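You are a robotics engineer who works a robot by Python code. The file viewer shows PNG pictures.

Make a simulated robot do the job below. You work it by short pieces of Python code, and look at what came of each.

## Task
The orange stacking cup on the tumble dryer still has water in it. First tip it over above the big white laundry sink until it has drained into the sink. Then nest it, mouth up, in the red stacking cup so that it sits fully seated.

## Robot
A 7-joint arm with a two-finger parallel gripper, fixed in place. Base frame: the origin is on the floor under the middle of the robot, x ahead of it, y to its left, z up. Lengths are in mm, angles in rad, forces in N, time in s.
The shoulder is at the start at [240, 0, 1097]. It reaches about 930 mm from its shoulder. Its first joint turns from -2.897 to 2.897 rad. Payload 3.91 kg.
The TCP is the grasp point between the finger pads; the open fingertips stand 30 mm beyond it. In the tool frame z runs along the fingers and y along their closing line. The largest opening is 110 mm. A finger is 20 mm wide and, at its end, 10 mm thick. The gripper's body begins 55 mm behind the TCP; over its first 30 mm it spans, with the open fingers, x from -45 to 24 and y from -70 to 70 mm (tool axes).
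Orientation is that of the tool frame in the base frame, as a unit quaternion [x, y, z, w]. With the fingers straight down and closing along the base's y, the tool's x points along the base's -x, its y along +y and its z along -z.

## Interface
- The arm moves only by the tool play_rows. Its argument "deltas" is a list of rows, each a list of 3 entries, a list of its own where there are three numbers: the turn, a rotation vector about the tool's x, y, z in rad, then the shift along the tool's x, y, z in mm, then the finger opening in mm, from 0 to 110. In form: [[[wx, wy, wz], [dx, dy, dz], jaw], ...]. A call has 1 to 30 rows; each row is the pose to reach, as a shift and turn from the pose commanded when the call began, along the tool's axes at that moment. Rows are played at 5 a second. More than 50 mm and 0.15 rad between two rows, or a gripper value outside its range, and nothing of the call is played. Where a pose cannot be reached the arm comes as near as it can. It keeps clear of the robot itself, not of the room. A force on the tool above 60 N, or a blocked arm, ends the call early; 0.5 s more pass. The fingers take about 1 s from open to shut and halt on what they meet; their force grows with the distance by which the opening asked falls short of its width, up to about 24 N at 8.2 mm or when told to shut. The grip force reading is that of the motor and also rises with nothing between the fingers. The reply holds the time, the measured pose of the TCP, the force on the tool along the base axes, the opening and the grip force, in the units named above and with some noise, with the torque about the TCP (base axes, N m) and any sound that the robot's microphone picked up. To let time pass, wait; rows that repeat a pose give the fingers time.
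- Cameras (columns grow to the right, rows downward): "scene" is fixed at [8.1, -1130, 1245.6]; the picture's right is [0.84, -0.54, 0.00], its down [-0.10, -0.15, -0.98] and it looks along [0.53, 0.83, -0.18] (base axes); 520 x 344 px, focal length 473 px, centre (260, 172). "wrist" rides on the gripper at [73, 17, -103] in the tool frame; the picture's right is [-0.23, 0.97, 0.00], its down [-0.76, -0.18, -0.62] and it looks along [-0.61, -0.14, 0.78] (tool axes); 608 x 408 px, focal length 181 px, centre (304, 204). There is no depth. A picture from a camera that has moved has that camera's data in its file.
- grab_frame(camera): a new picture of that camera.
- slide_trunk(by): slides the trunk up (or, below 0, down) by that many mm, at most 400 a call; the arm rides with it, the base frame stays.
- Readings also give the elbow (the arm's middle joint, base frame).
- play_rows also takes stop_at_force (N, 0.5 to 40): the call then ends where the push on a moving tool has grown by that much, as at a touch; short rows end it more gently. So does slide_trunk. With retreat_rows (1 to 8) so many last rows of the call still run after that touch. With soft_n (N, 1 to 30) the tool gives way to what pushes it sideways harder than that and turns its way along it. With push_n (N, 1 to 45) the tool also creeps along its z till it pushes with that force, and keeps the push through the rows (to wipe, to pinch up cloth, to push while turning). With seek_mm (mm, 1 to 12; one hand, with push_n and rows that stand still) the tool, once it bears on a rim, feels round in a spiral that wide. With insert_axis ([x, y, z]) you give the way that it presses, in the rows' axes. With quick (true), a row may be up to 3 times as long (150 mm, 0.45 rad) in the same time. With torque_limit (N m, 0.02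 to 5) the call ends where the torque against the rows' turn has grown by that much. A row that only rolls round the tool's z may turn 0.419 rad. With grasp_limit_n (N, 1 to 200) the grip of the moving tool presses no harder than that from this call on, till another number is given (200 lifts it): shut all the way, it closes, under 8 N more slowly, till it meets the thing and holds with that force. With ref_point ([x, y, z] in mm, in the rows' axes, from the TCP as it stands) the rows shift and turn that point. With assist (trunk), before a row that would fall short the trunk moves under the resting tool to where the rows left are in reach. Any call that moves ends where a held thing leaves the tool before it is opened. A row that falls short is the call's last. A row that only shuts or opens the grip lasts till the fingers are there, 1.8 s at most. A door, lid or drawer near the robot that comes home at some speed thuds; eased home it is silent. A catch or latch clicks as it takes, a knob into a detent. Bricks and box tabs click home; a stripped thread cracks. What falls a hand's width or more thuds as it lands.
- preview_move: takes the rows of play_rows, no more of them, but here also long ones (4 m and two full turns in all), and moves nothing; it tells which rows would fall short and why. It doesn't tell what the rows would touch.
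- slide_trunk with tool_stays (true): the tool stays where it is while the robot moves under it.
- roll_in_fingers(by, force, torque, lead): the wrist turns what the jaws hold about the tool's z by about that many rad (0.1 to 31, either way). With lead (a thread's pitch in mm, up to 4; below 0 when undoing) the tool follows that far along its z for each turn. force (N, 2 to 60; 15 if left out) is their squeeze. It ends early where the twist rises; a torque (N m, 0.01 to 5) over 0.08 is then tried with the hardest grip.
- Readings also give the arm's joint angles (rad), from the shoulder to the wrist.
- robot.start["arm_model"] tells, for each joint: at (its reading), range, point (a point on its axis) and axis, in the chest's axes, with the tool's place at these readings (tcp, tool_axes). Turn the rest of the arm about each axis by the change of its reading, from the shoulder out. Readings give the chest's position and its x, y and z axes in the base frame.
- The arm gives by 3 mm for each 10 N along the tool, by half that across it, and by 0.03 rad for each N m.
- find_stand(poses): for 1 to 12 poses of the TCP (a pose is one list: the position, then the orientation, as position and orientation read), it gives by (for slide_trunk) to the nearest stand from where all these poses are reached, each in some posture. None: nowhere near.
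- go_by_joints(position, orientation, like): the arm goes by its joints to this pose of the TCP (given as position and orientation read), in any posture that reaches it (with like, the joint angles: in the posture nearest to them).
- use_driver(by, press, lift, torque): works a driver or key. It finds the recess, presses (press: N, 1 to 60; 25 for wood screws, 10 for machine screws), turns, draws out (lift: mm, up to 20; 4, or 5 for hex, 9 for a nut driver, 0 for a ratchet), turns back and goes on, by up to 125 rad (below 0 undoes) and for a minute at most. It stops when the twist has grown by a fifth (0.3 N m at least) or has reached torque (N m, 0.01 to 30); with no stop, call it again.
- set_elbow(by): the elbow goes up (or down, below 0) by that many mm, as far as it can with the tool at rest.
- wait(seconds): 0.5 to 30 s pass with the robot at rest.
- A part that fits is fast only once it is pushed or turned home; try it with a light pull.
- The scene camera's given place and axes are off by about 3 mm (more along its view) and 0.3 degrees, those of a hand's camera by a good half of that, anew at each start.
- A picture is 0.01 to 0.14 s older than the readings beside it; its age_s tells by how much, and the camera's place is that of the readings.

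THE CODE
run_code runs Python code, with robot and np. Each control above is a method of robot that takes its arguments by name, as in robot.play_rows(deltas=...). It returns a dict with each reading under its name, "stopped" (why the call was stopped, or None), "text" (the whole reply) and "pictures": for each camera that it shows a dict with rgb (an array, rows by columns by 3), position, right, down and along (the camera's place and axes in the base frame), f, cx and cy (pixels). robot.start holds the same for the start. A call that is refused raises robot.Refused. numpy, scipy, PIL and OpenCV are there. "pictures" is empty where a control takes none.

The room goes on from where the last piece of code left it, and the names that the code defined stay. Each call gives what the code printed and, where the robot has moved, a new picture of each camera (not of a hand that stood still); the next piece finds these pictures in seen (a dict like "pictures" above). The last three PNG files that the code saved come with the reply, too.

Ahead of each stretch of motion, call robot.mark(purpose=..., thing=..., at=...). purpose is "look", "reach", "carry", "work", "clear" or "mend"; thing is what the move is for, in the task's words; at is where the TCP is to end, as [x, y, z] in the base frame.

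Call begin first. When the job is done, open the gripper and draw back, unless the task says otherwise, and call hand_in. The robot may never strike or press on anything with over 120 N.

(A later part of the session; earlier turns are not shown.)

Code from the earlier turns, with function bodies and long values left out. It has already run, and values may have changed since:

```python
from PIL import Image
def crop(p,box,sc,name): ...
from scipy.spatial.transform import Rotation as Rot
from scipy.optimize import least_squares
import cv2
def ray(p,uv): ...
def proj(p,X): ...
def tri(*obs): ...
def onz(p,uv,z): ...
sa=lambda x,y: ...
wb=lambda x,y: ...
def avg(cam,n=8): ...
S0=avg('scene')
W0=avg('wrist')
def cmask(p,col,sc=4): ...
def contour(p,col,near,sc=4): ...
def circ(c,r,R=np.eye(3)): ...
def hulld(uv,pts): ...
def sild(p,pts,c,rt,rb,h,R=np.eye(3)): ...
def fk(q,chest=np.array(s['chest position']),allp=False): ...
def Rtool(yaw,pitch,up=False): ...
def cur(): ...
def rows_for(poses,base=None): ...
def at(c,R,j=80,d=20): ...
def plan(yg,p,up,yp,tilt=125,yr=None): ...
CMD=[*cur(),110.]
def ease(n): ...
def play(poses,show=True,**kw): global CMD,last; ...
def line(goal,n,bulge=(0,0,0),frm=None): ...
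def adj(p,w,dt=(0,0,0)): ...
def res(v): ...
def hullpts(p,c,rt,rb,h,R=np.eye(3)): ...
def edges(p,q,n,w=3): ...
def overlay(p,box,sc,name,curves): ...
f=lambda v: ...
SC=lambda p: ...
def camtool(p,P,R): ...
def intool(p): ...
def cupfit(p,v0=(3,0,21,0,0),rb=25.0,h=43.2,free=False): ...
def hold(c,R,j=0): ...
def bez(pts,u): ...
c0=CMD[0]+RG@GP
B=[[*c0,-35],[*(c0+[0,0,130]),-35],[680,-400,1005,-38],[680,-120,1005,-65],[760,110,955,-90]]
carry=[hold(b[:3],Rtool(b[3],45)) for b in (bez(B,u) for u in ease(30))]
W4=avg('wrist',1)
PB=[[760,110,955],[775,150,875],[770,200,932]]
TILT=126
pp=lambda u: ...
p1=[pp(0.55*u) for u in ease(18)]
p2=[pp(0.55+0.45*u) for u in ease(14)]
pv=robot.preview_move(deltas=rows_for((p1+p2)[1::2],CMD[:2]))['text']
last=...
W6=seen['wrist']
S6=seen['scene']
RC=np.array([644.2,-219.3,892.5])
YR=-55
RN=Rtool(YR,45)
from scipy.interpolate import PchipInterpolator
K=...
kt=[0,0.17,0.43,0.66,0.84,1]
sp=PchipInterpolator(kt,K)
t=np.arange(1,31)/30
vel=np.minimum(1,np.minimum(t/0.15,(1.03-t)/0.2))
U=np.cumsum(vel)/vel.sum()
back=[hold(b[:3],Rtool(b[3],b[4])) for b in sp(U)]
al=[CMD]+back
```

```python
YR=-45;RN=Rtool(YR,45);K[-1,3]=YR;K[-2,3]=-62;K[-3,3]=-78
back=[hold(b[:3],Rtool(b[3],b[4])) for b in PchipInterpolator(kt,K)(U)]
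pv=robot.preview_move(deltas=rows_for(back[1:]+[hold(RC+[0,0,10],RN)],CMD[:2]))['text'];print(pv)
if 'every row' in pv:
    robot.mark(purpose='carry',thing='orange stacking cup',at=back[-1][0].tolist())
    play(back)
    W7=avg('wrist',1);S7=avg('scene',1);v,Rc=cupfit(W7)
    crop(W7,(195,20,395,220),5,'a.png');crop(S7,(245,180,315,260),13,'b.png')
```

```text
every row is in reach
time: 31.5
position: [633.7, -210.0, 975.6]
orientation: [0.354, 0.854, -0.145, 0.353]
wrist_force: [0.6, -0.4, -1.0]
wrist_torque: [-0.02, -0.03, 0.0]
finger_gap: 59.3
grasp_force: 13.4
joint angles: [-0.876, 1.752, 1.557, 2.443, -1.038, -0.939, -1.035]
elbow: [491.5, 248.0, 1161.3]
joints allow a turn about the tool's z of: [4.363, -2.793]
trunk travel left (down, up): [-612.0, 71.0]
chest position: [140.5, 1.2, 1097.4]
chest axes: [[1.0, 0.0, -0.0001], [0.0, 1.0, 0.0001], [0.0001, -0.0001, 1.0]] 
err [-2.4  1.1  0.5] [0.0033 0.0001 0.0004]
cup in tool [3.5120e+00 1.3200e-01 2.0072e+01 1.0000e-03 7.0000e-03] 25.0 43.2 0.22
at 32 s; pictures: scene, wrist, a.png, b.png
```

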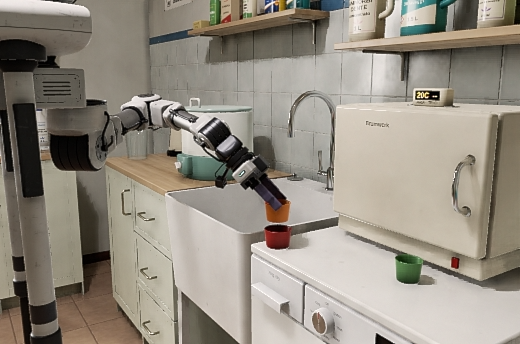

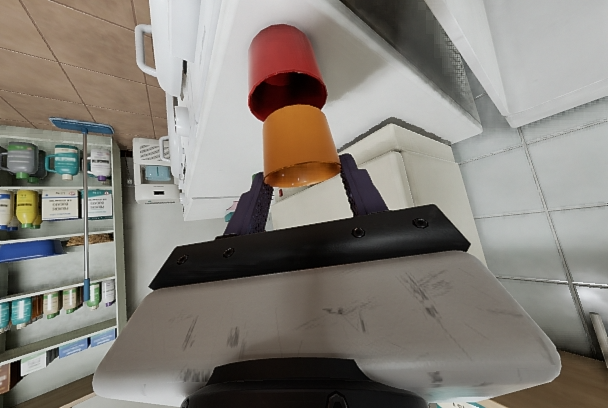

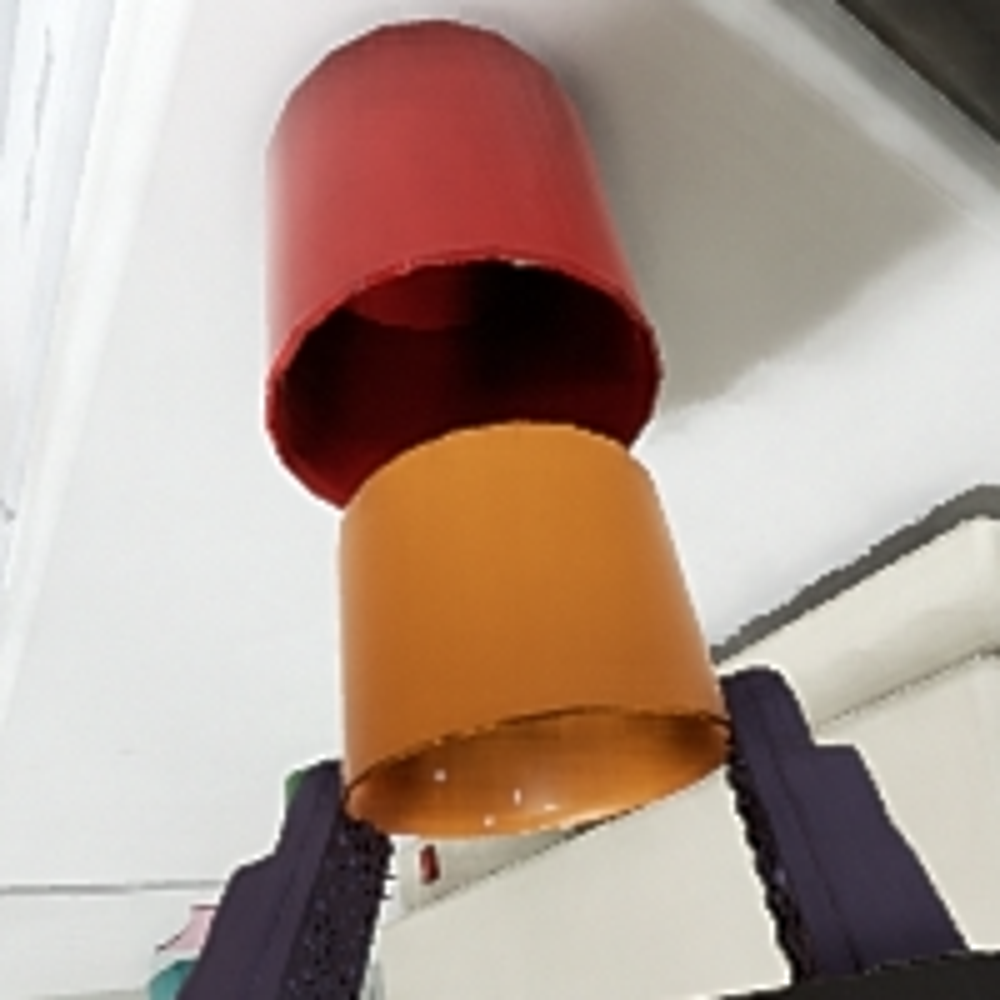

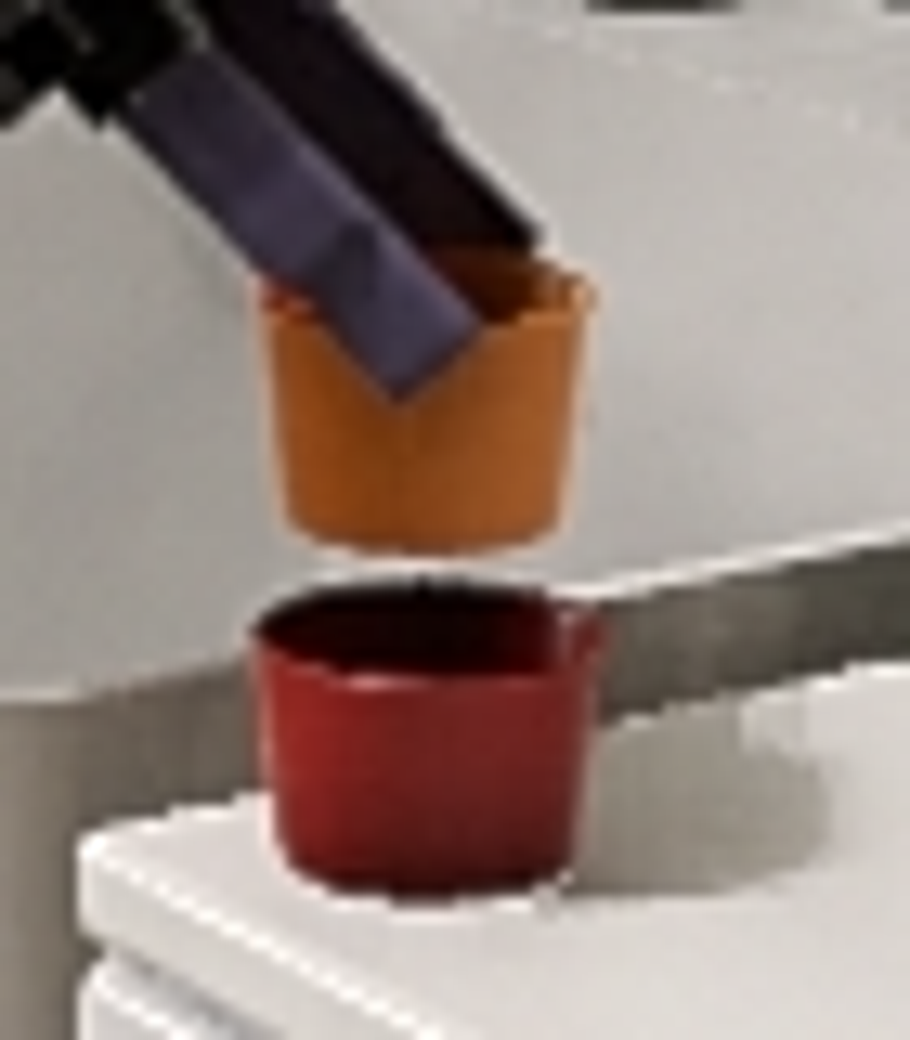

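```python
P,R=cur();GP=v[:3].copy()
def inbase(p,P,R):
    q=intool(p)
    for k in ('right','down','along'): q[k]=R@q[k]
    q['position']=P+R@q['position'];return q
Wb=inbase(W7,P,R);Sb=SC(S7);oc=P+R@GP;print('orange rim',oc.round(1))
pts=contour(Wb,'red',RC)
r=least_squares(lambda u:sild(Wb,pts,[u[0],u[1],850+u[4]],*u[2:]),[*RC[:2],32.5,27,43],loss='cauchy',f_scale=0.4);u=r.x
Ew=edges(Wb,*hullpts(Wb,[u[0],u[1],850+u[4]],*u[2:]),w=2)
Ew=Ew[sild(Wb,Ew,oc,30.5,25,43.2)>1.5]
for zb in (848,850,852):
    r=least_squares(lambda u:sild(Wb,Ew,[u[0],u[1],zb+u[4]],*u[2:]),u,loss='cauchy',f_scale=0.3);print('red wrist',zb,r.x.round(1),np.median(abs(r.fun)).round(2),'offset',(r.x[:2]-oc[:2]).round(1))
def sfit(c,rt,rb,h,Sb=Sb):
    E=edges(Sb,*hullpts(Sb,c,rt,rb,h),w=2)
    r=least_squares(lambda u:sild(Sb,E,c+u[0]*Sb['right']+[0,0,u[1]],u[2],u[3],u[4]),[0,0,rt,rb,h],loss='cauchy',f_scale=0.25);return r.x.round(1),E
a,Ea=sfit(oc,30.5,25,43.2);b,Eb=sfit(np.r_[oc[:2],893],33,27.5,43)
print('scene orange',a,'red',b)
overlay(S7,(245,180,315,260),13,'b.png',[(Ea,(0,0,255)),(Eb,(0,255,255))])
overlay(W7,(195,20,395,220),5,'a.png',[(Ew,(0,255,255)),(proj(Wb,circ([u[0],u[1],850+u[4]],u[2])),(0,0,255))])
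```

```text
orange rim [ 642.1 -218.1  958.9]
red wrist 848 [ 643.1 -222.3   32.1   26.1   45.4] 0.21 offset [ 1.1 -4.2]
red wrist 850 [ 642.  -220.8   31.7   25.8   44.8] 0.21 offset [-0.1 -2.7]
red wrist 852 [ 640.8 -219.3   31.3   25.4   44.2] 0.21 offset [-1.2 -1.2]
scene orange [ 1.5 -0.6 30.2 25.2 44.7] red [ 2.7 -1.  31.9 27.5 44. ]
at 32 s; pictures: b.png, a.png
```

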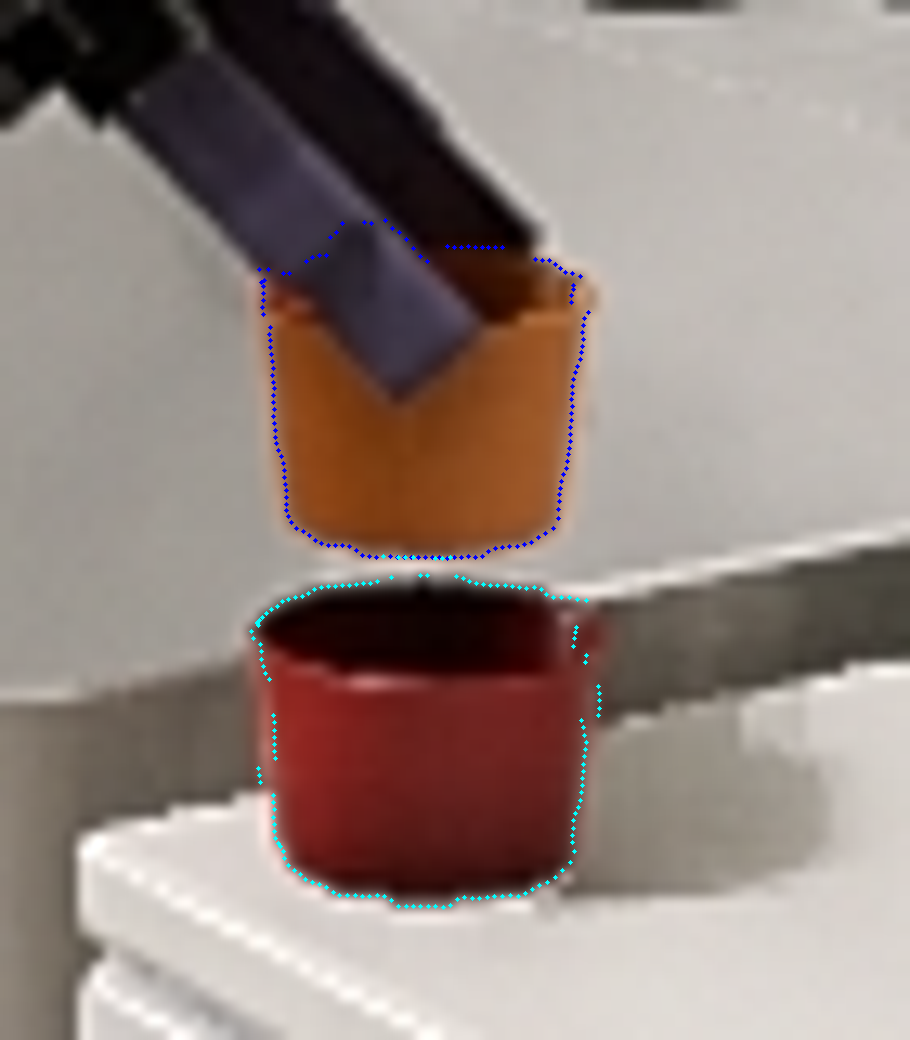

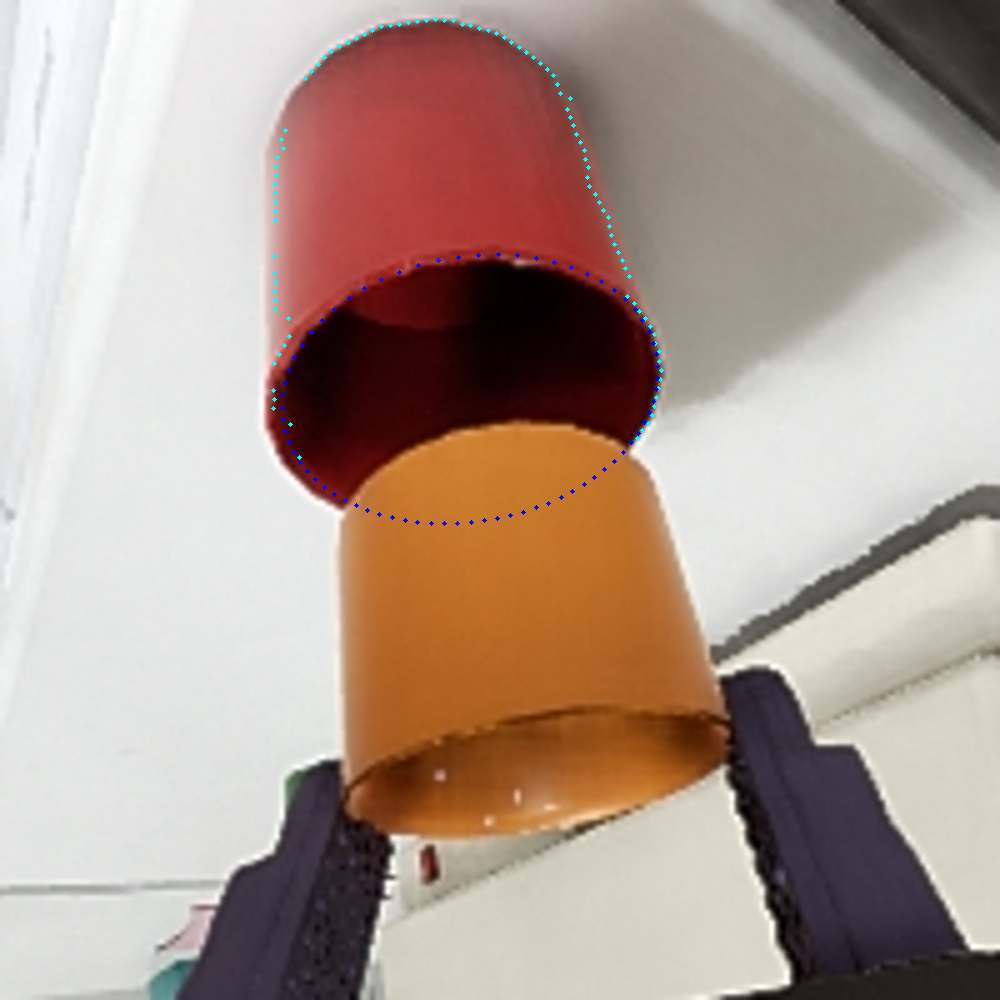

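```python
rimuv=np.array([[266,405],[272,440],[297,477],[335,504],[662,372],[655,415],[640,440],[648,320],[480,248],[400,262],[300,328],[580,270]])/5+[195,20]
r=least_squares(lambda u:hulld(proj(Wb,circ([u[0],u[1],893.5],u[2])),rimuv),[*RC[:2],33]);print(r.x.round(1),r.fun.round(1))
off=r.x[:2]-oc[:2];print(off)
off=(off+np.array([-0.6,-3.1]))/2
if np.linalg.norm(off-[-0.6,-3.1])<1.5:
    a0=CMD[0].copy();n=14
    ps=[(a0+np.r_[off*min(1,(i+1)/5),-51.5*u],RN,0) for i,u in enumerate(ease(n))]
    robot.mark(purpose='carry',thing='orange stacking cup',at=ps[-1][0].tolist())
    play(ps,stop_at_force=4)
    W8=avg('wrist',1);S8=avg('scene',1)
    crop(W8,(215,55,395,225),6,'a.png');crop(S8,(245,195,315,260),14,'b.png')
```

```text
[ 642.5 -221.6   32.7] [ 0.3  0.2 -0.2 -0.5 -0.   0.3  0.2  0.1  0.2  0.3 -0.1 -0.8]
[ 0.41996798 -3.44008597]
time: 34.4
position: [636.7, -213.2, 935.7]
orientation: [0.356, 0.853, -0.145, 0.353]
wrist_force: [0.9, -0.2, -0.7]
wrist_torque: [0.03, 0.02, -0.01]
finger_gap: 58.8
grasp_force: 11.7
joint angles: [-0.852, 1.689, 1.656, 2.44, -0.902, -0.937, -1.068]
elbow: [502.0, 243.3, 1135.2]
joints allow a turn about the tool's z of: [4.538, -2.967]
trunk travel left (down, up): [-612.0, 70.0]
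chest position: [140.7, 0.4, 1094.0]
chest axes: [[1.0, 0.0, 0.0003], [0.0, 1.0, -0.0002], [-0.0003, 0.0002, 1.0]]
stopped in row 11: the force on the tool changed by as much as was asked; the commanded pose now lies on the row's line, as far along as the tool got 
err [ 0.7  1.1 12.1] [ 0.0044 -0.0012 -0.0037]
at 35 s; pictures: scene, wrist, a.png, b.png
```

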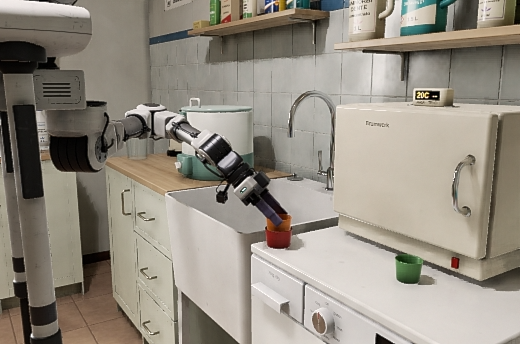

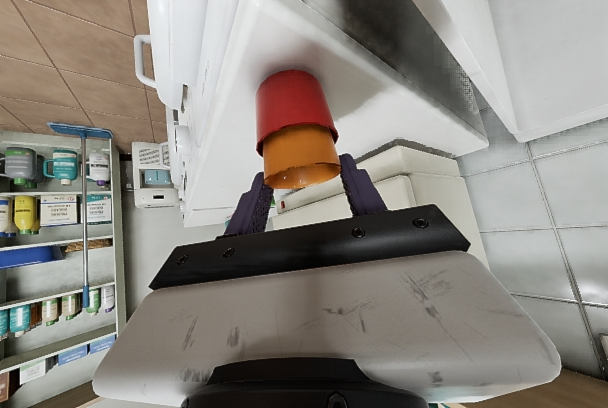

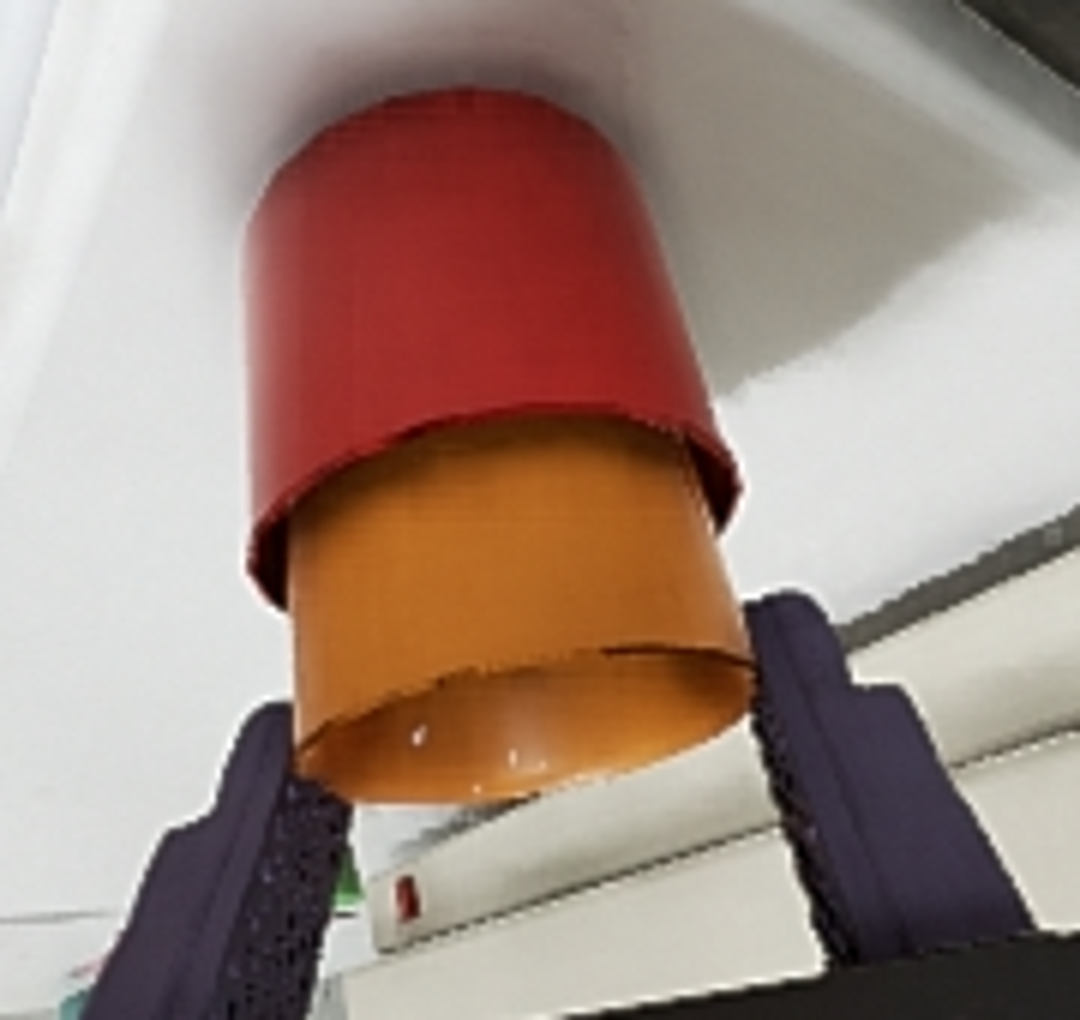

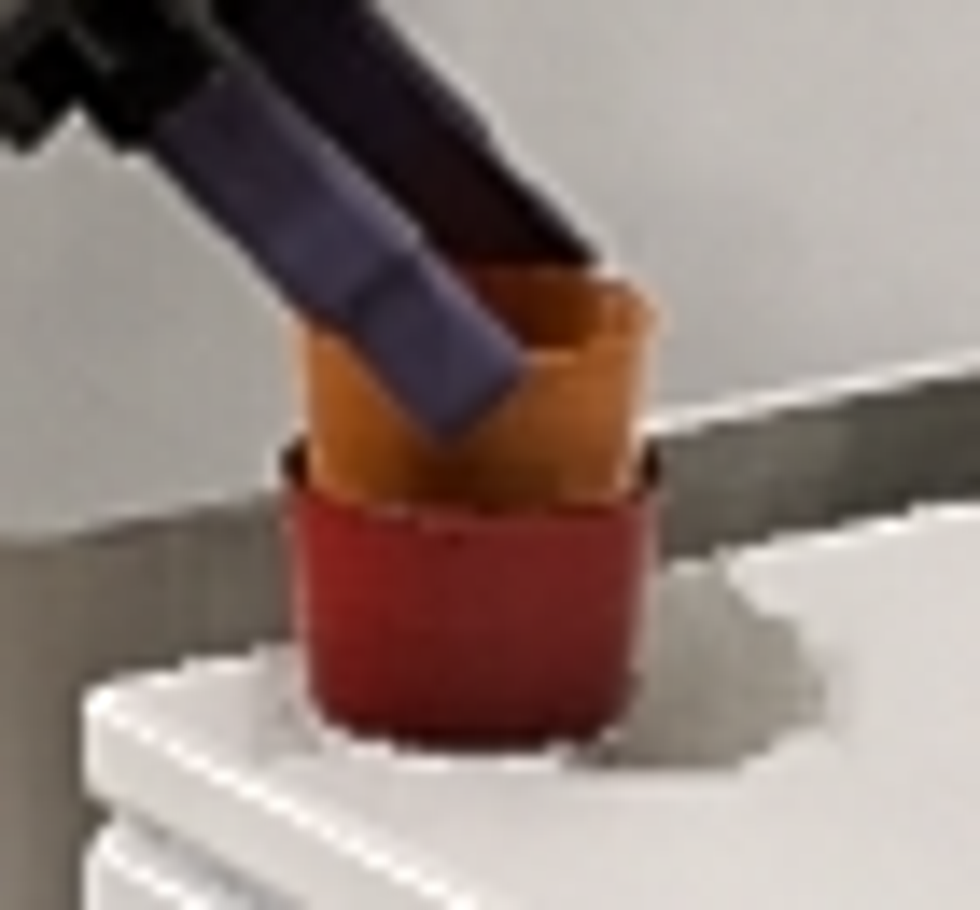

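```python
P,R=cur();Wb=inbase(W8,P,R);Sb=SC(S8)
print('cam-implied TCP now',(W8['position']-R@[73,17,-103]).round(1),'before',(W7['position']-R@[73,17,-103]).round(1))
redr=np.array([[248,560],[257,590],[280,610],[743,490],[735,515],[722,535],[725,455],[560,402],[480,406],[640,406],[330,468],[275,505]])/6+[215,55]
for z in (892,893.5,895):
    r=least_squares(lambda u:hulld(proj(Wb,circ([u[0],u[1],z],u[2])),redr),[*RC[:2],33]);print('red',z,r.x.round(1),abs(r.fun).mean().round(2))
orr=np.array([[293,765],[330,795],[420,804],[530,796],[640,768],[730,725],[764,680],[700,645],[620,645],[470,667],[380,700],[320,732]])/6+[215,55]
r=least_squares(lambda u:hulld(proj(Wb,circ(u[:3],30.5,Rot.from_rotvec([u[3],u[4],0]).as_matrix())),orr),[*(P+R@GP),0,0]);print('orange',r.x.round(3),'expected',(P+R@GP).round(1),R.T@(r.x[:3]-P))
def side(ps,box,sc,name):
    ims=[Image.fromarray(p['rgb']).crop(box).resize(((box[2]-box[0])*sc,(box[3]-box[1])*sc),Image.BICUBIC) for p in ps]
    Image.fromarray(np.vstack([np.array(i) for i in ims])).save(name)
side([W7,W8],(250,145,360,195),10,'a.png');side([S7,S8],(250,220,310,255),16,'b.png')
for y in (238,241,244):
    for p in (S0,S7,S8):
        row=p['rgb'][y,260:298].astype(float);w=np.clip((row[:,0]-row[:,1])/(row[:,0]+1)-0.1,0,0.4);print(y,round((w*np.arange(260,298)).sum()/w.sum(),2),end=' | ')
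    print()
```

```text
cam-implied TCP now [ 636.  -214.1  936.8] before [ 634.4 -211.   974.6]
red 892 [ 646.8 -223.7   33. ] 0.36
red 893.5 [ 644.8 -221.2   32.2] 0.36
red 895 [ 642.9 -218.6   31.4] 0.36
orange [ 6.45766e+02 -2.22231e+02  9.19456e+02 -2.20000e-02  7.00000e-03] expected [ 645.1 -221.3  919. ] [2.39055208e+00 7.69935141e-03 2.05408135e+01]
238 276.78 | 238 276.89 | 238 277.66 | 
241 277.25 | 241 277.32 | 241 277.91 | 
244 277.38 | 244 277.44 | 244 278.04 |
at 35 s; pictures: a.png, b.png
```

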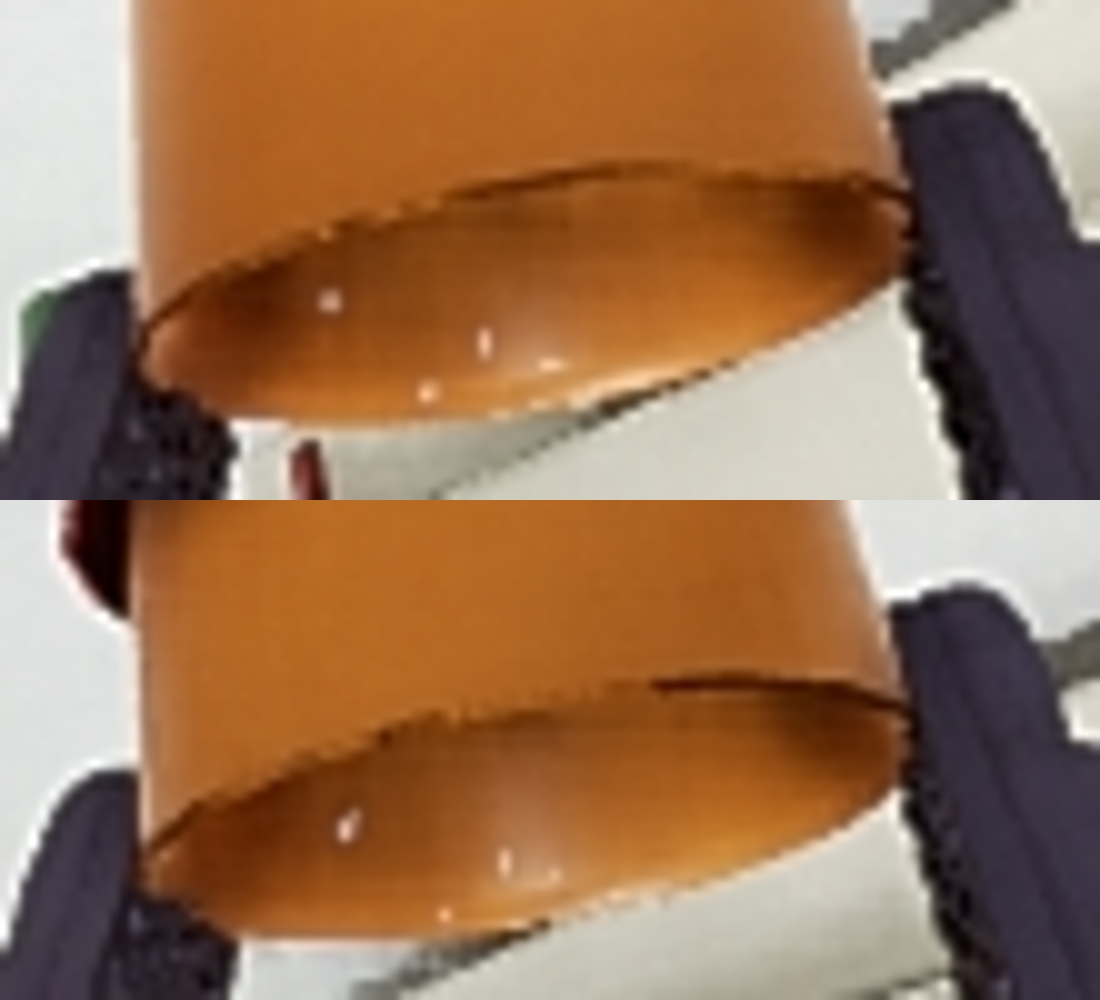

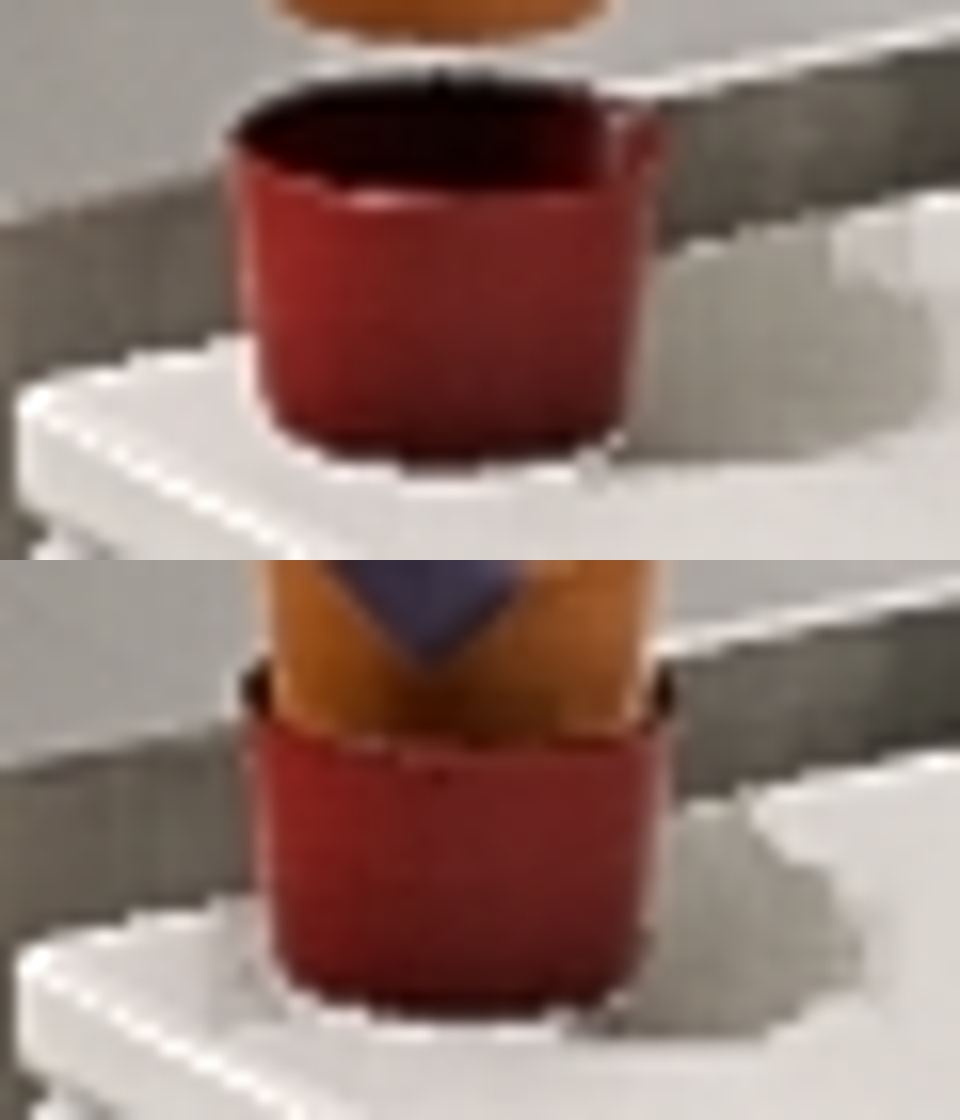

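```python
def bright(p,g=0.45):
    q=dict(p);q['rgb']=(255*(p['rgb']/255.)**g).astype(np.uint8);return q
W7b=inbase(W7,np.array([633.7,-210,975.6]),Rot.from_quat([0.354,0.854,-0.145,0.353]).as_matrix())
overlay(bright(W7),(240,55,335,130),12,'a.png',[(proj(W7b,circ([642.5,-221.6,852],26))[::2],(0,255,255))])
crop(bright(W0),(122,200,174,242),20,'b.png')
crop(bright(W8,0.6),(245,60,355,195),8,'c.png')
```

```text
at 35 s; pictures: a.png, b.png, c.png
```

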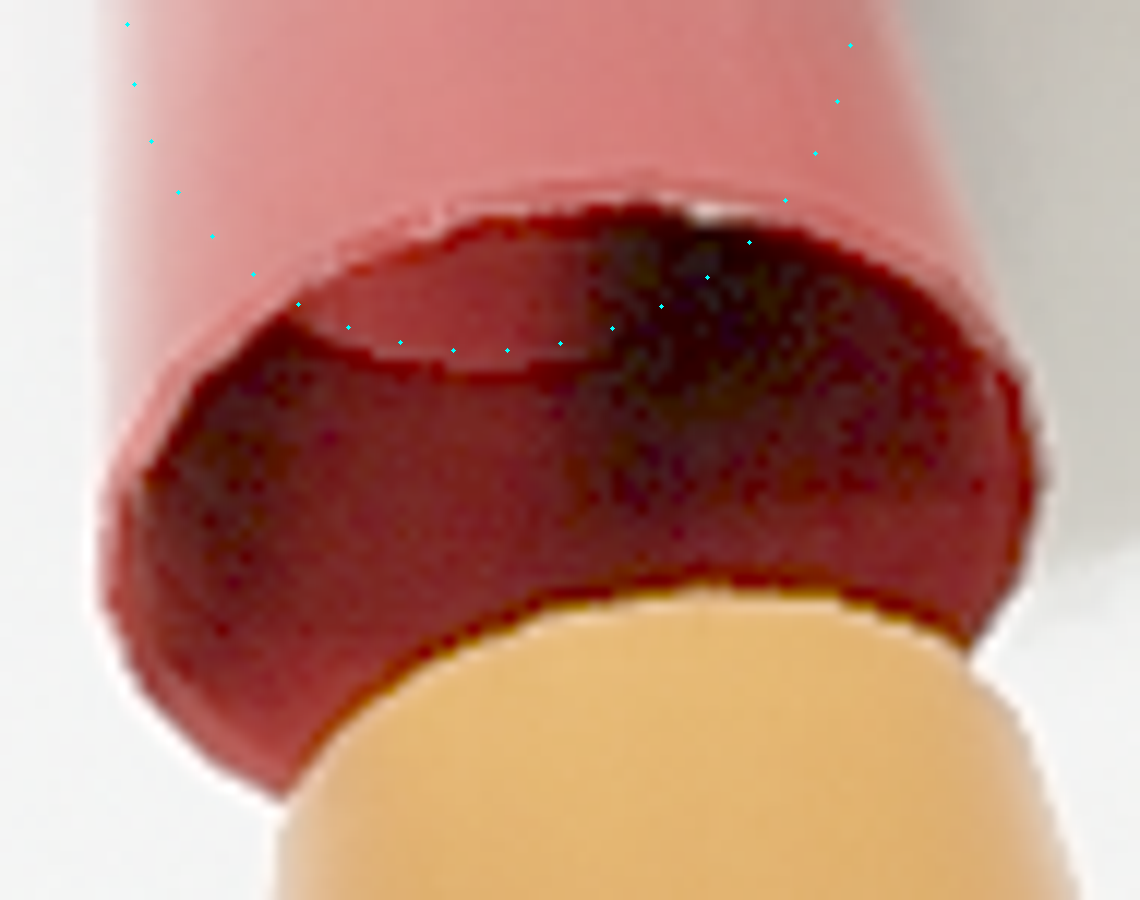

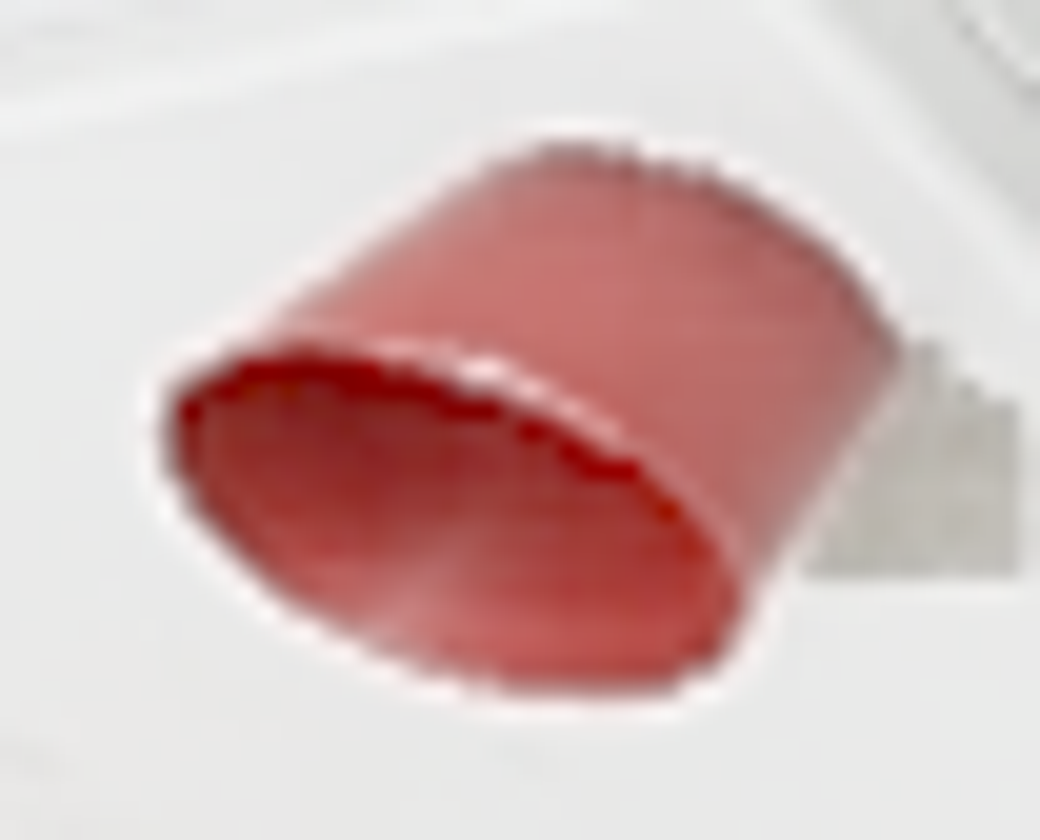

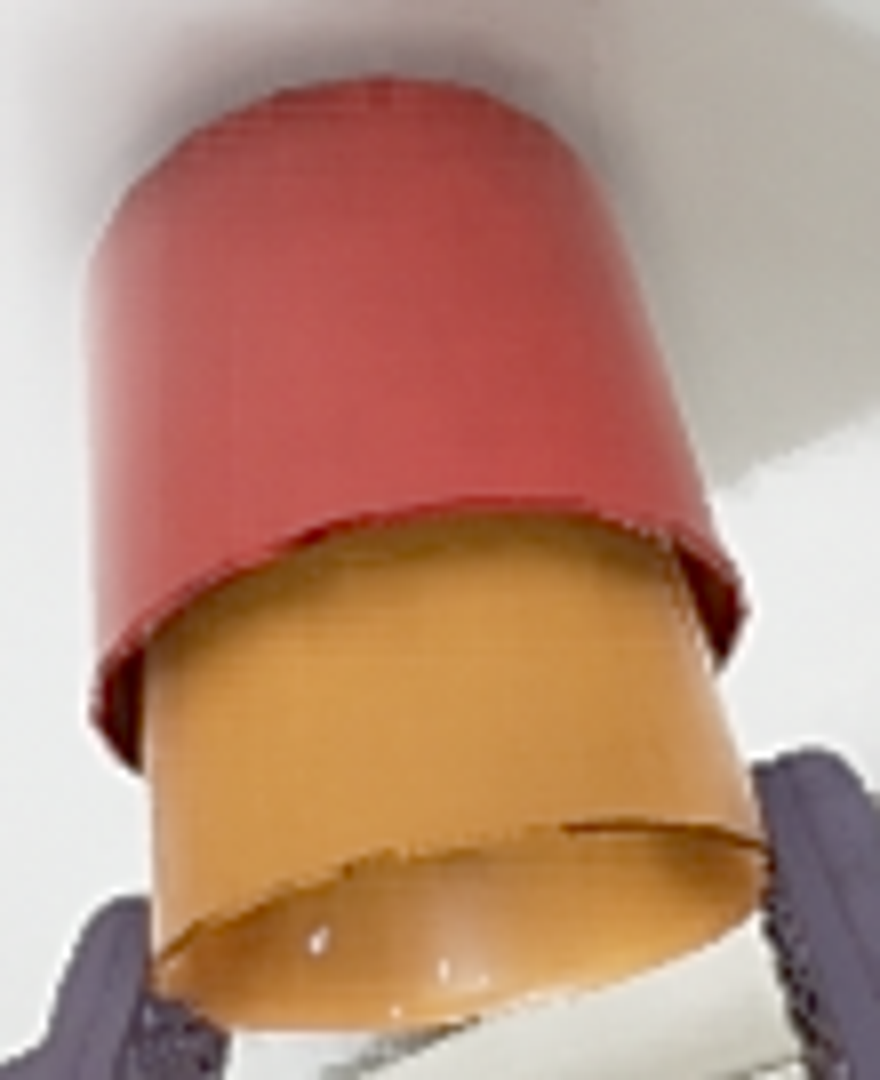

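```python
CMD=[np.r_[a0[:2]+off,936.0],RN,0]
a1=CMD[0].copy();o2=np.array([-0.5,0.5])
ps=[(a1+np.r_[o2*min(1,(i+1)/2),-12.5*(i+1)/8],RN,0) for i in range(8)]
robot.mark(purpose='carry',thing='orange stacking cup',at=ps[-1][0].tolist())
play(ps,stop_at_force=3)
W9=avg('wrist',1);S9=avg('scene',1)
crop(W9,(215,55,395,225),6,'a.png');crop(S9,(245,195,315,260),14,'b.png')
```

```text
time: 35.6
position: [635.9, -212.6, 935.1]
orientation: [0.355, 0.853, -0.144, 0.355]
wrist_force: [0.6, -0.5, 0.2]
wrist_torque: [0.0, -0.01, 0.02]
finger_gap: 58.8
grasp_force: 13.4
joint angles: [-0.85, 1.686, 1.66, 2.44, -0.897, -0.941, -1.068]
elbow: [505.4, 245.4, 1131.4]
joints allow a turn about the tool's z of: [4.538, -2.967]
trunk travel left (down, up): [-609.0, 73.0]
chest position: [140.9, 0.3, 1094.1]
chest axes: [[1.0, 0.0, 0.0001], [0.0, 1.0, 0.0], [-0.0001, 0.0, 1.0]]
stopped in row 3: the force on the tool changed by as much as was asked; the commanded pose now lies on the row's line, as far along as the tool got 
err [ 0.4  1.2 11.6] [ 0.004  -0.005  -0.0007]
at 36 s; pictures: scene, wrist, a.png, b.png
```

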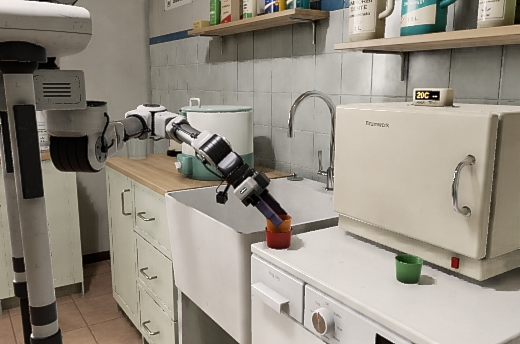

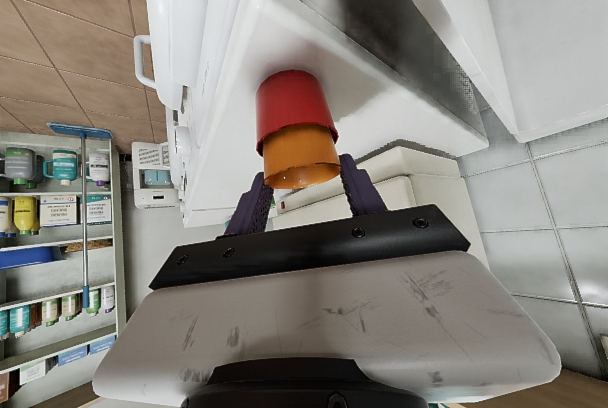

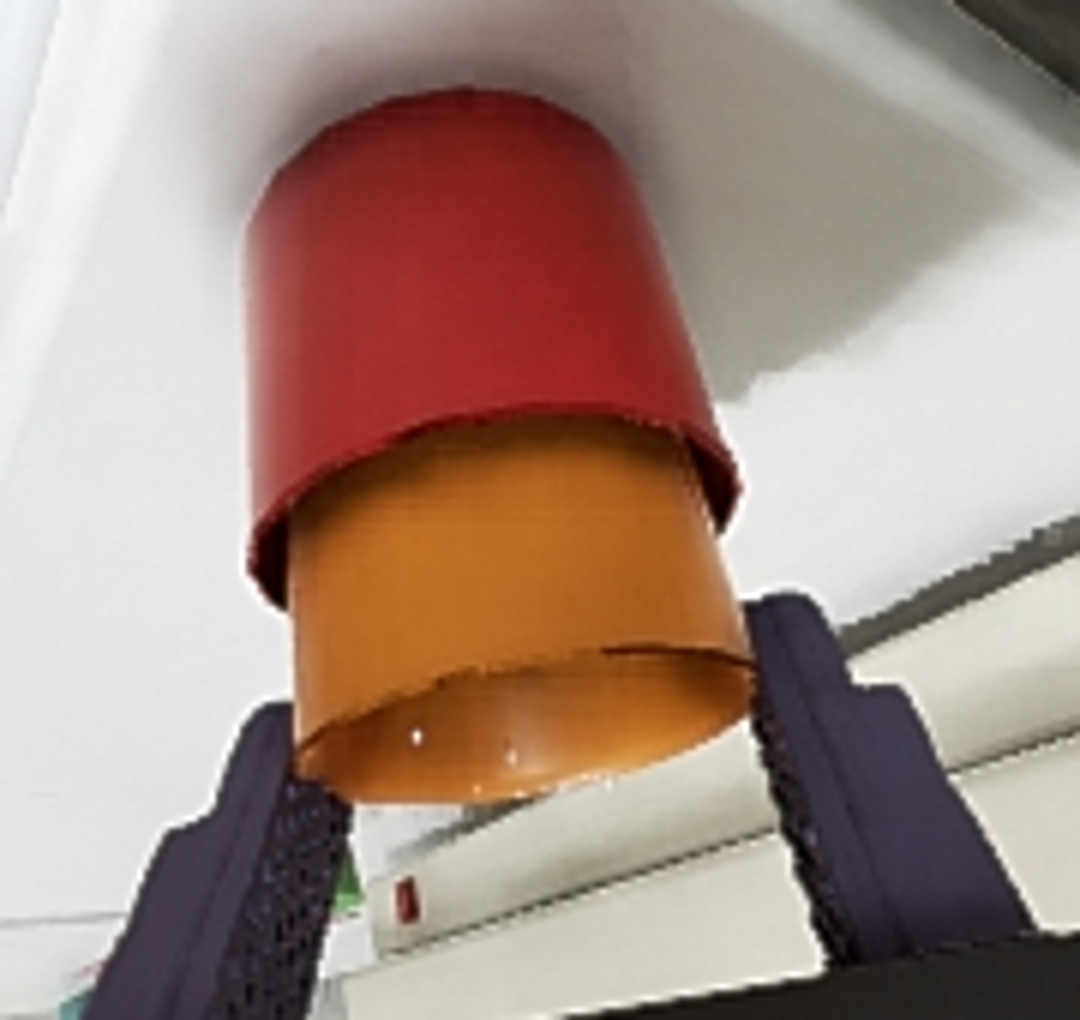

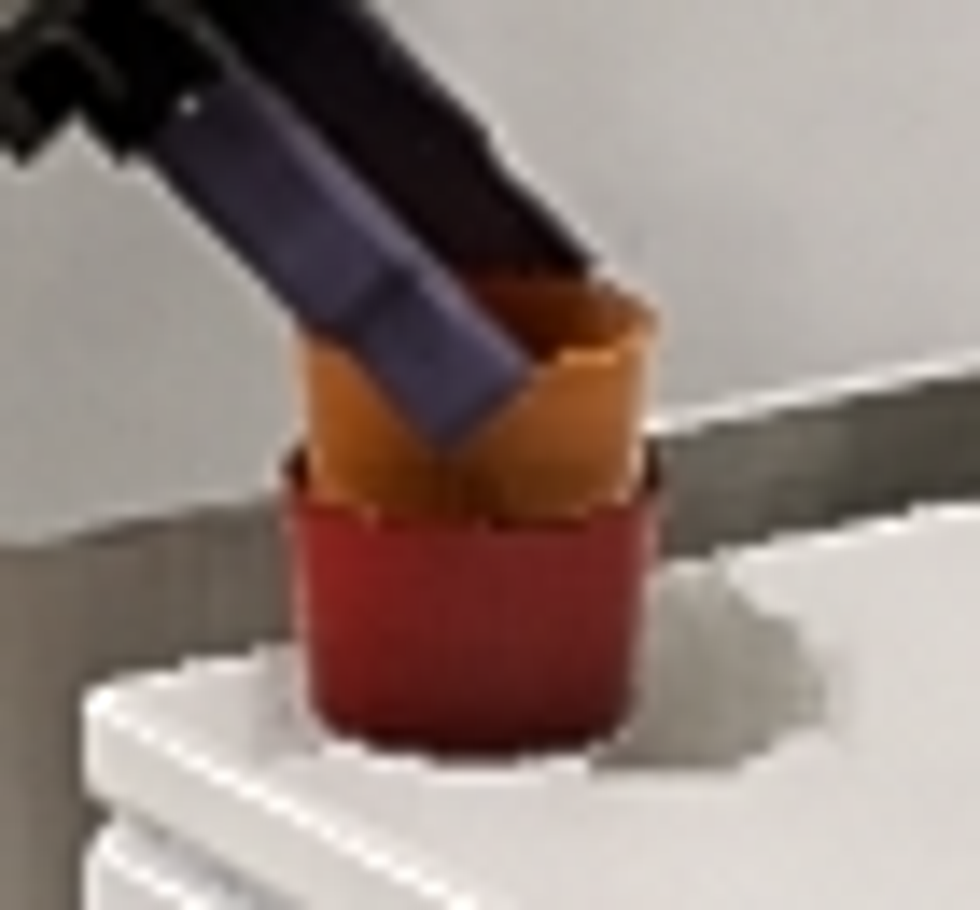

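```python
def shift(pa,pb,box):
    a=cv2.cvtColor(pa['rgb'],cv2.COLOR_RGB2GRAY).astype(np.float32);b=cv2.cvtColor(pb['rgb'],cv2.COLOR_RGB2GRAY).astype(np.float32)
    M=np.array([[1,0,box[0]],[0,1,box[1]]],np.float32)
    cc,M=cv2.findTransformECC(a[box[1]:box[3],box[0]:box[2]],b,M,cv2.MOTION_TRANSLATION,(3,100,1e-5),None,3)
    return (M[:,2]-box[:2]).round(2),round(cc,3)
print('wrist red',shift(W8,W9,(252,65,340,120)),'orange',shift(W8,W9,(270,160,335,192)),'room',shift(W8,W9,(380,100,490,165)))
for nm,p in (('S7',S7),('S8',S8),('S9',S9)): print(nm,'red base',shift(S0,p,(263,241,288,252)))
print('scene hand',shift(S8,S9,(245,190,292,222)))
side([S0,S8,S9],(255,232,305,254),18,'a.png')
```

```text
wrist red (array([-0.08,  0.62]), 0.997) orange (array([0.09, 0.05]), 0.998) room (array([0.19, 0.61]), 0.996)
S7 red base (array([0.05, 0.04]), 0.998)
S8 red base (array([ 0.43, -0.48]), 0.976)
S9 red base (array([ 0.35, -0.01]), 0.982)
scene hand (array([0.11, 0.64]), 0.998)
at 36 s; pictures: a.png
```

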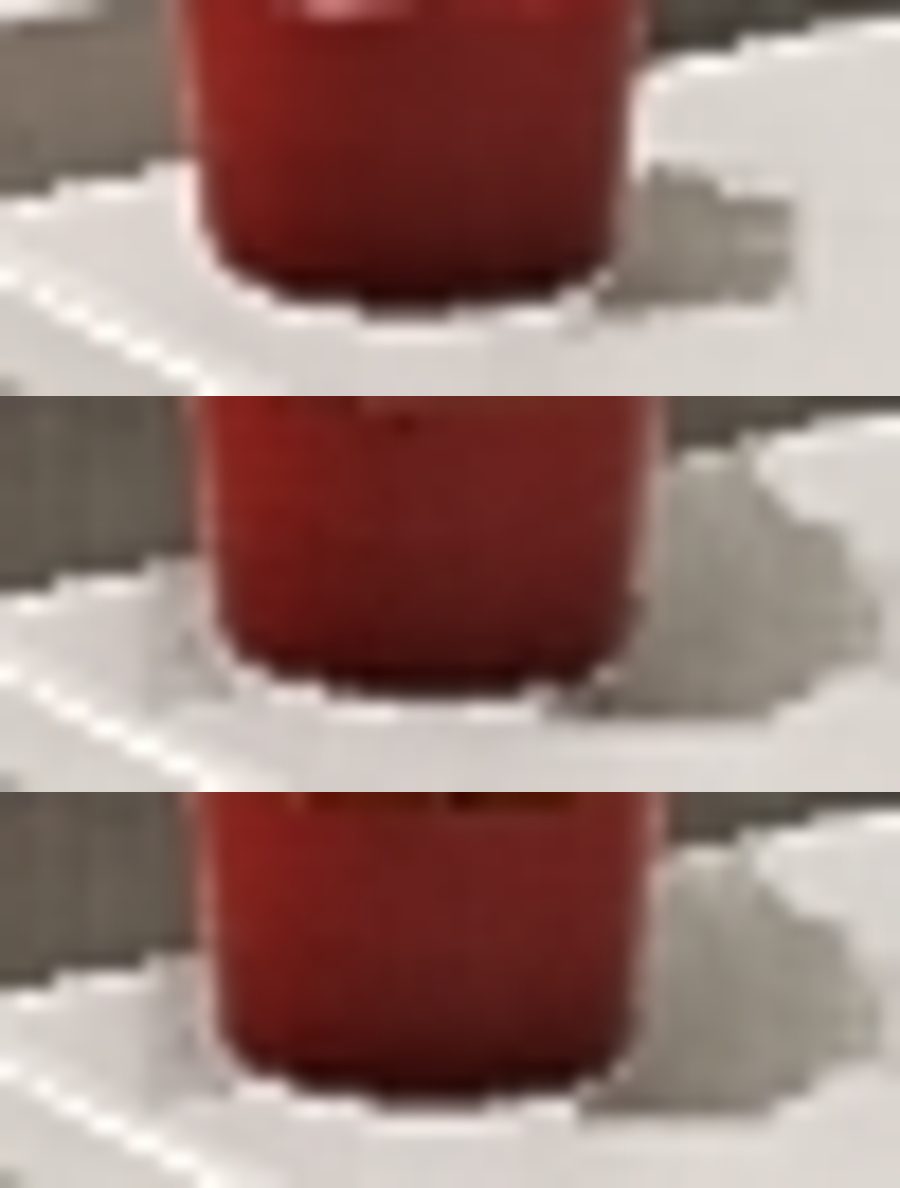

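```python
CMD=[np.r_[a1[:2]+o2*0.5,934.8],RN,0]
robot.mark(purpose='work',thing='orange stacking cup',at=[*CMD[0][:2],923.0])
try:
    last=robot.play_rows(deltas=[[[0,0,0],[0,0,0],0]]*10,push_n=12,insert_axis=(RN.T@[0,0,-1.]).tolist());print(last['text'])
except robot.Refused as e: print('refused',e)
W10=avg('wrist',1);S10=avg('scene',1)
crop(W10,(215,55,395,225),6,'a.png');crop(S10,(245,195,315,260),14,'b.png')
```

```text
time: 37.8
position: [635.0, -212.3, 934.4]
orientation: [0.356, 0.85, -0.146, 0.359]
wrist_force: [-0.3, -0.5, 11.4]
mean force: [0.57, -0.03, 10.74]
wrist_torque: [-0.02, -0.14, -0.02]
finger_gap: 58.2
grasp_force: 12.7
joint angles: [-0.855, 1.677, 1.665, 2.445, -0.878, -0.941, -1.07]
elbow: [501.9, 248.3, 1128.5]
joints allow a turn about the tool's z of: [4.538, -2.967]
trunk travel left (down, up): [-609.0, 73.0]
chest position: [140.3, 0.5, 1094.2]
chest axes: [[1.0, 0.0, 0.0008], [0.0, 1.0, -0.0003], [-0.0008, 0.0003, 1.0]]
at 38 s; pictures: scene, wrist, a.png, b.png
```

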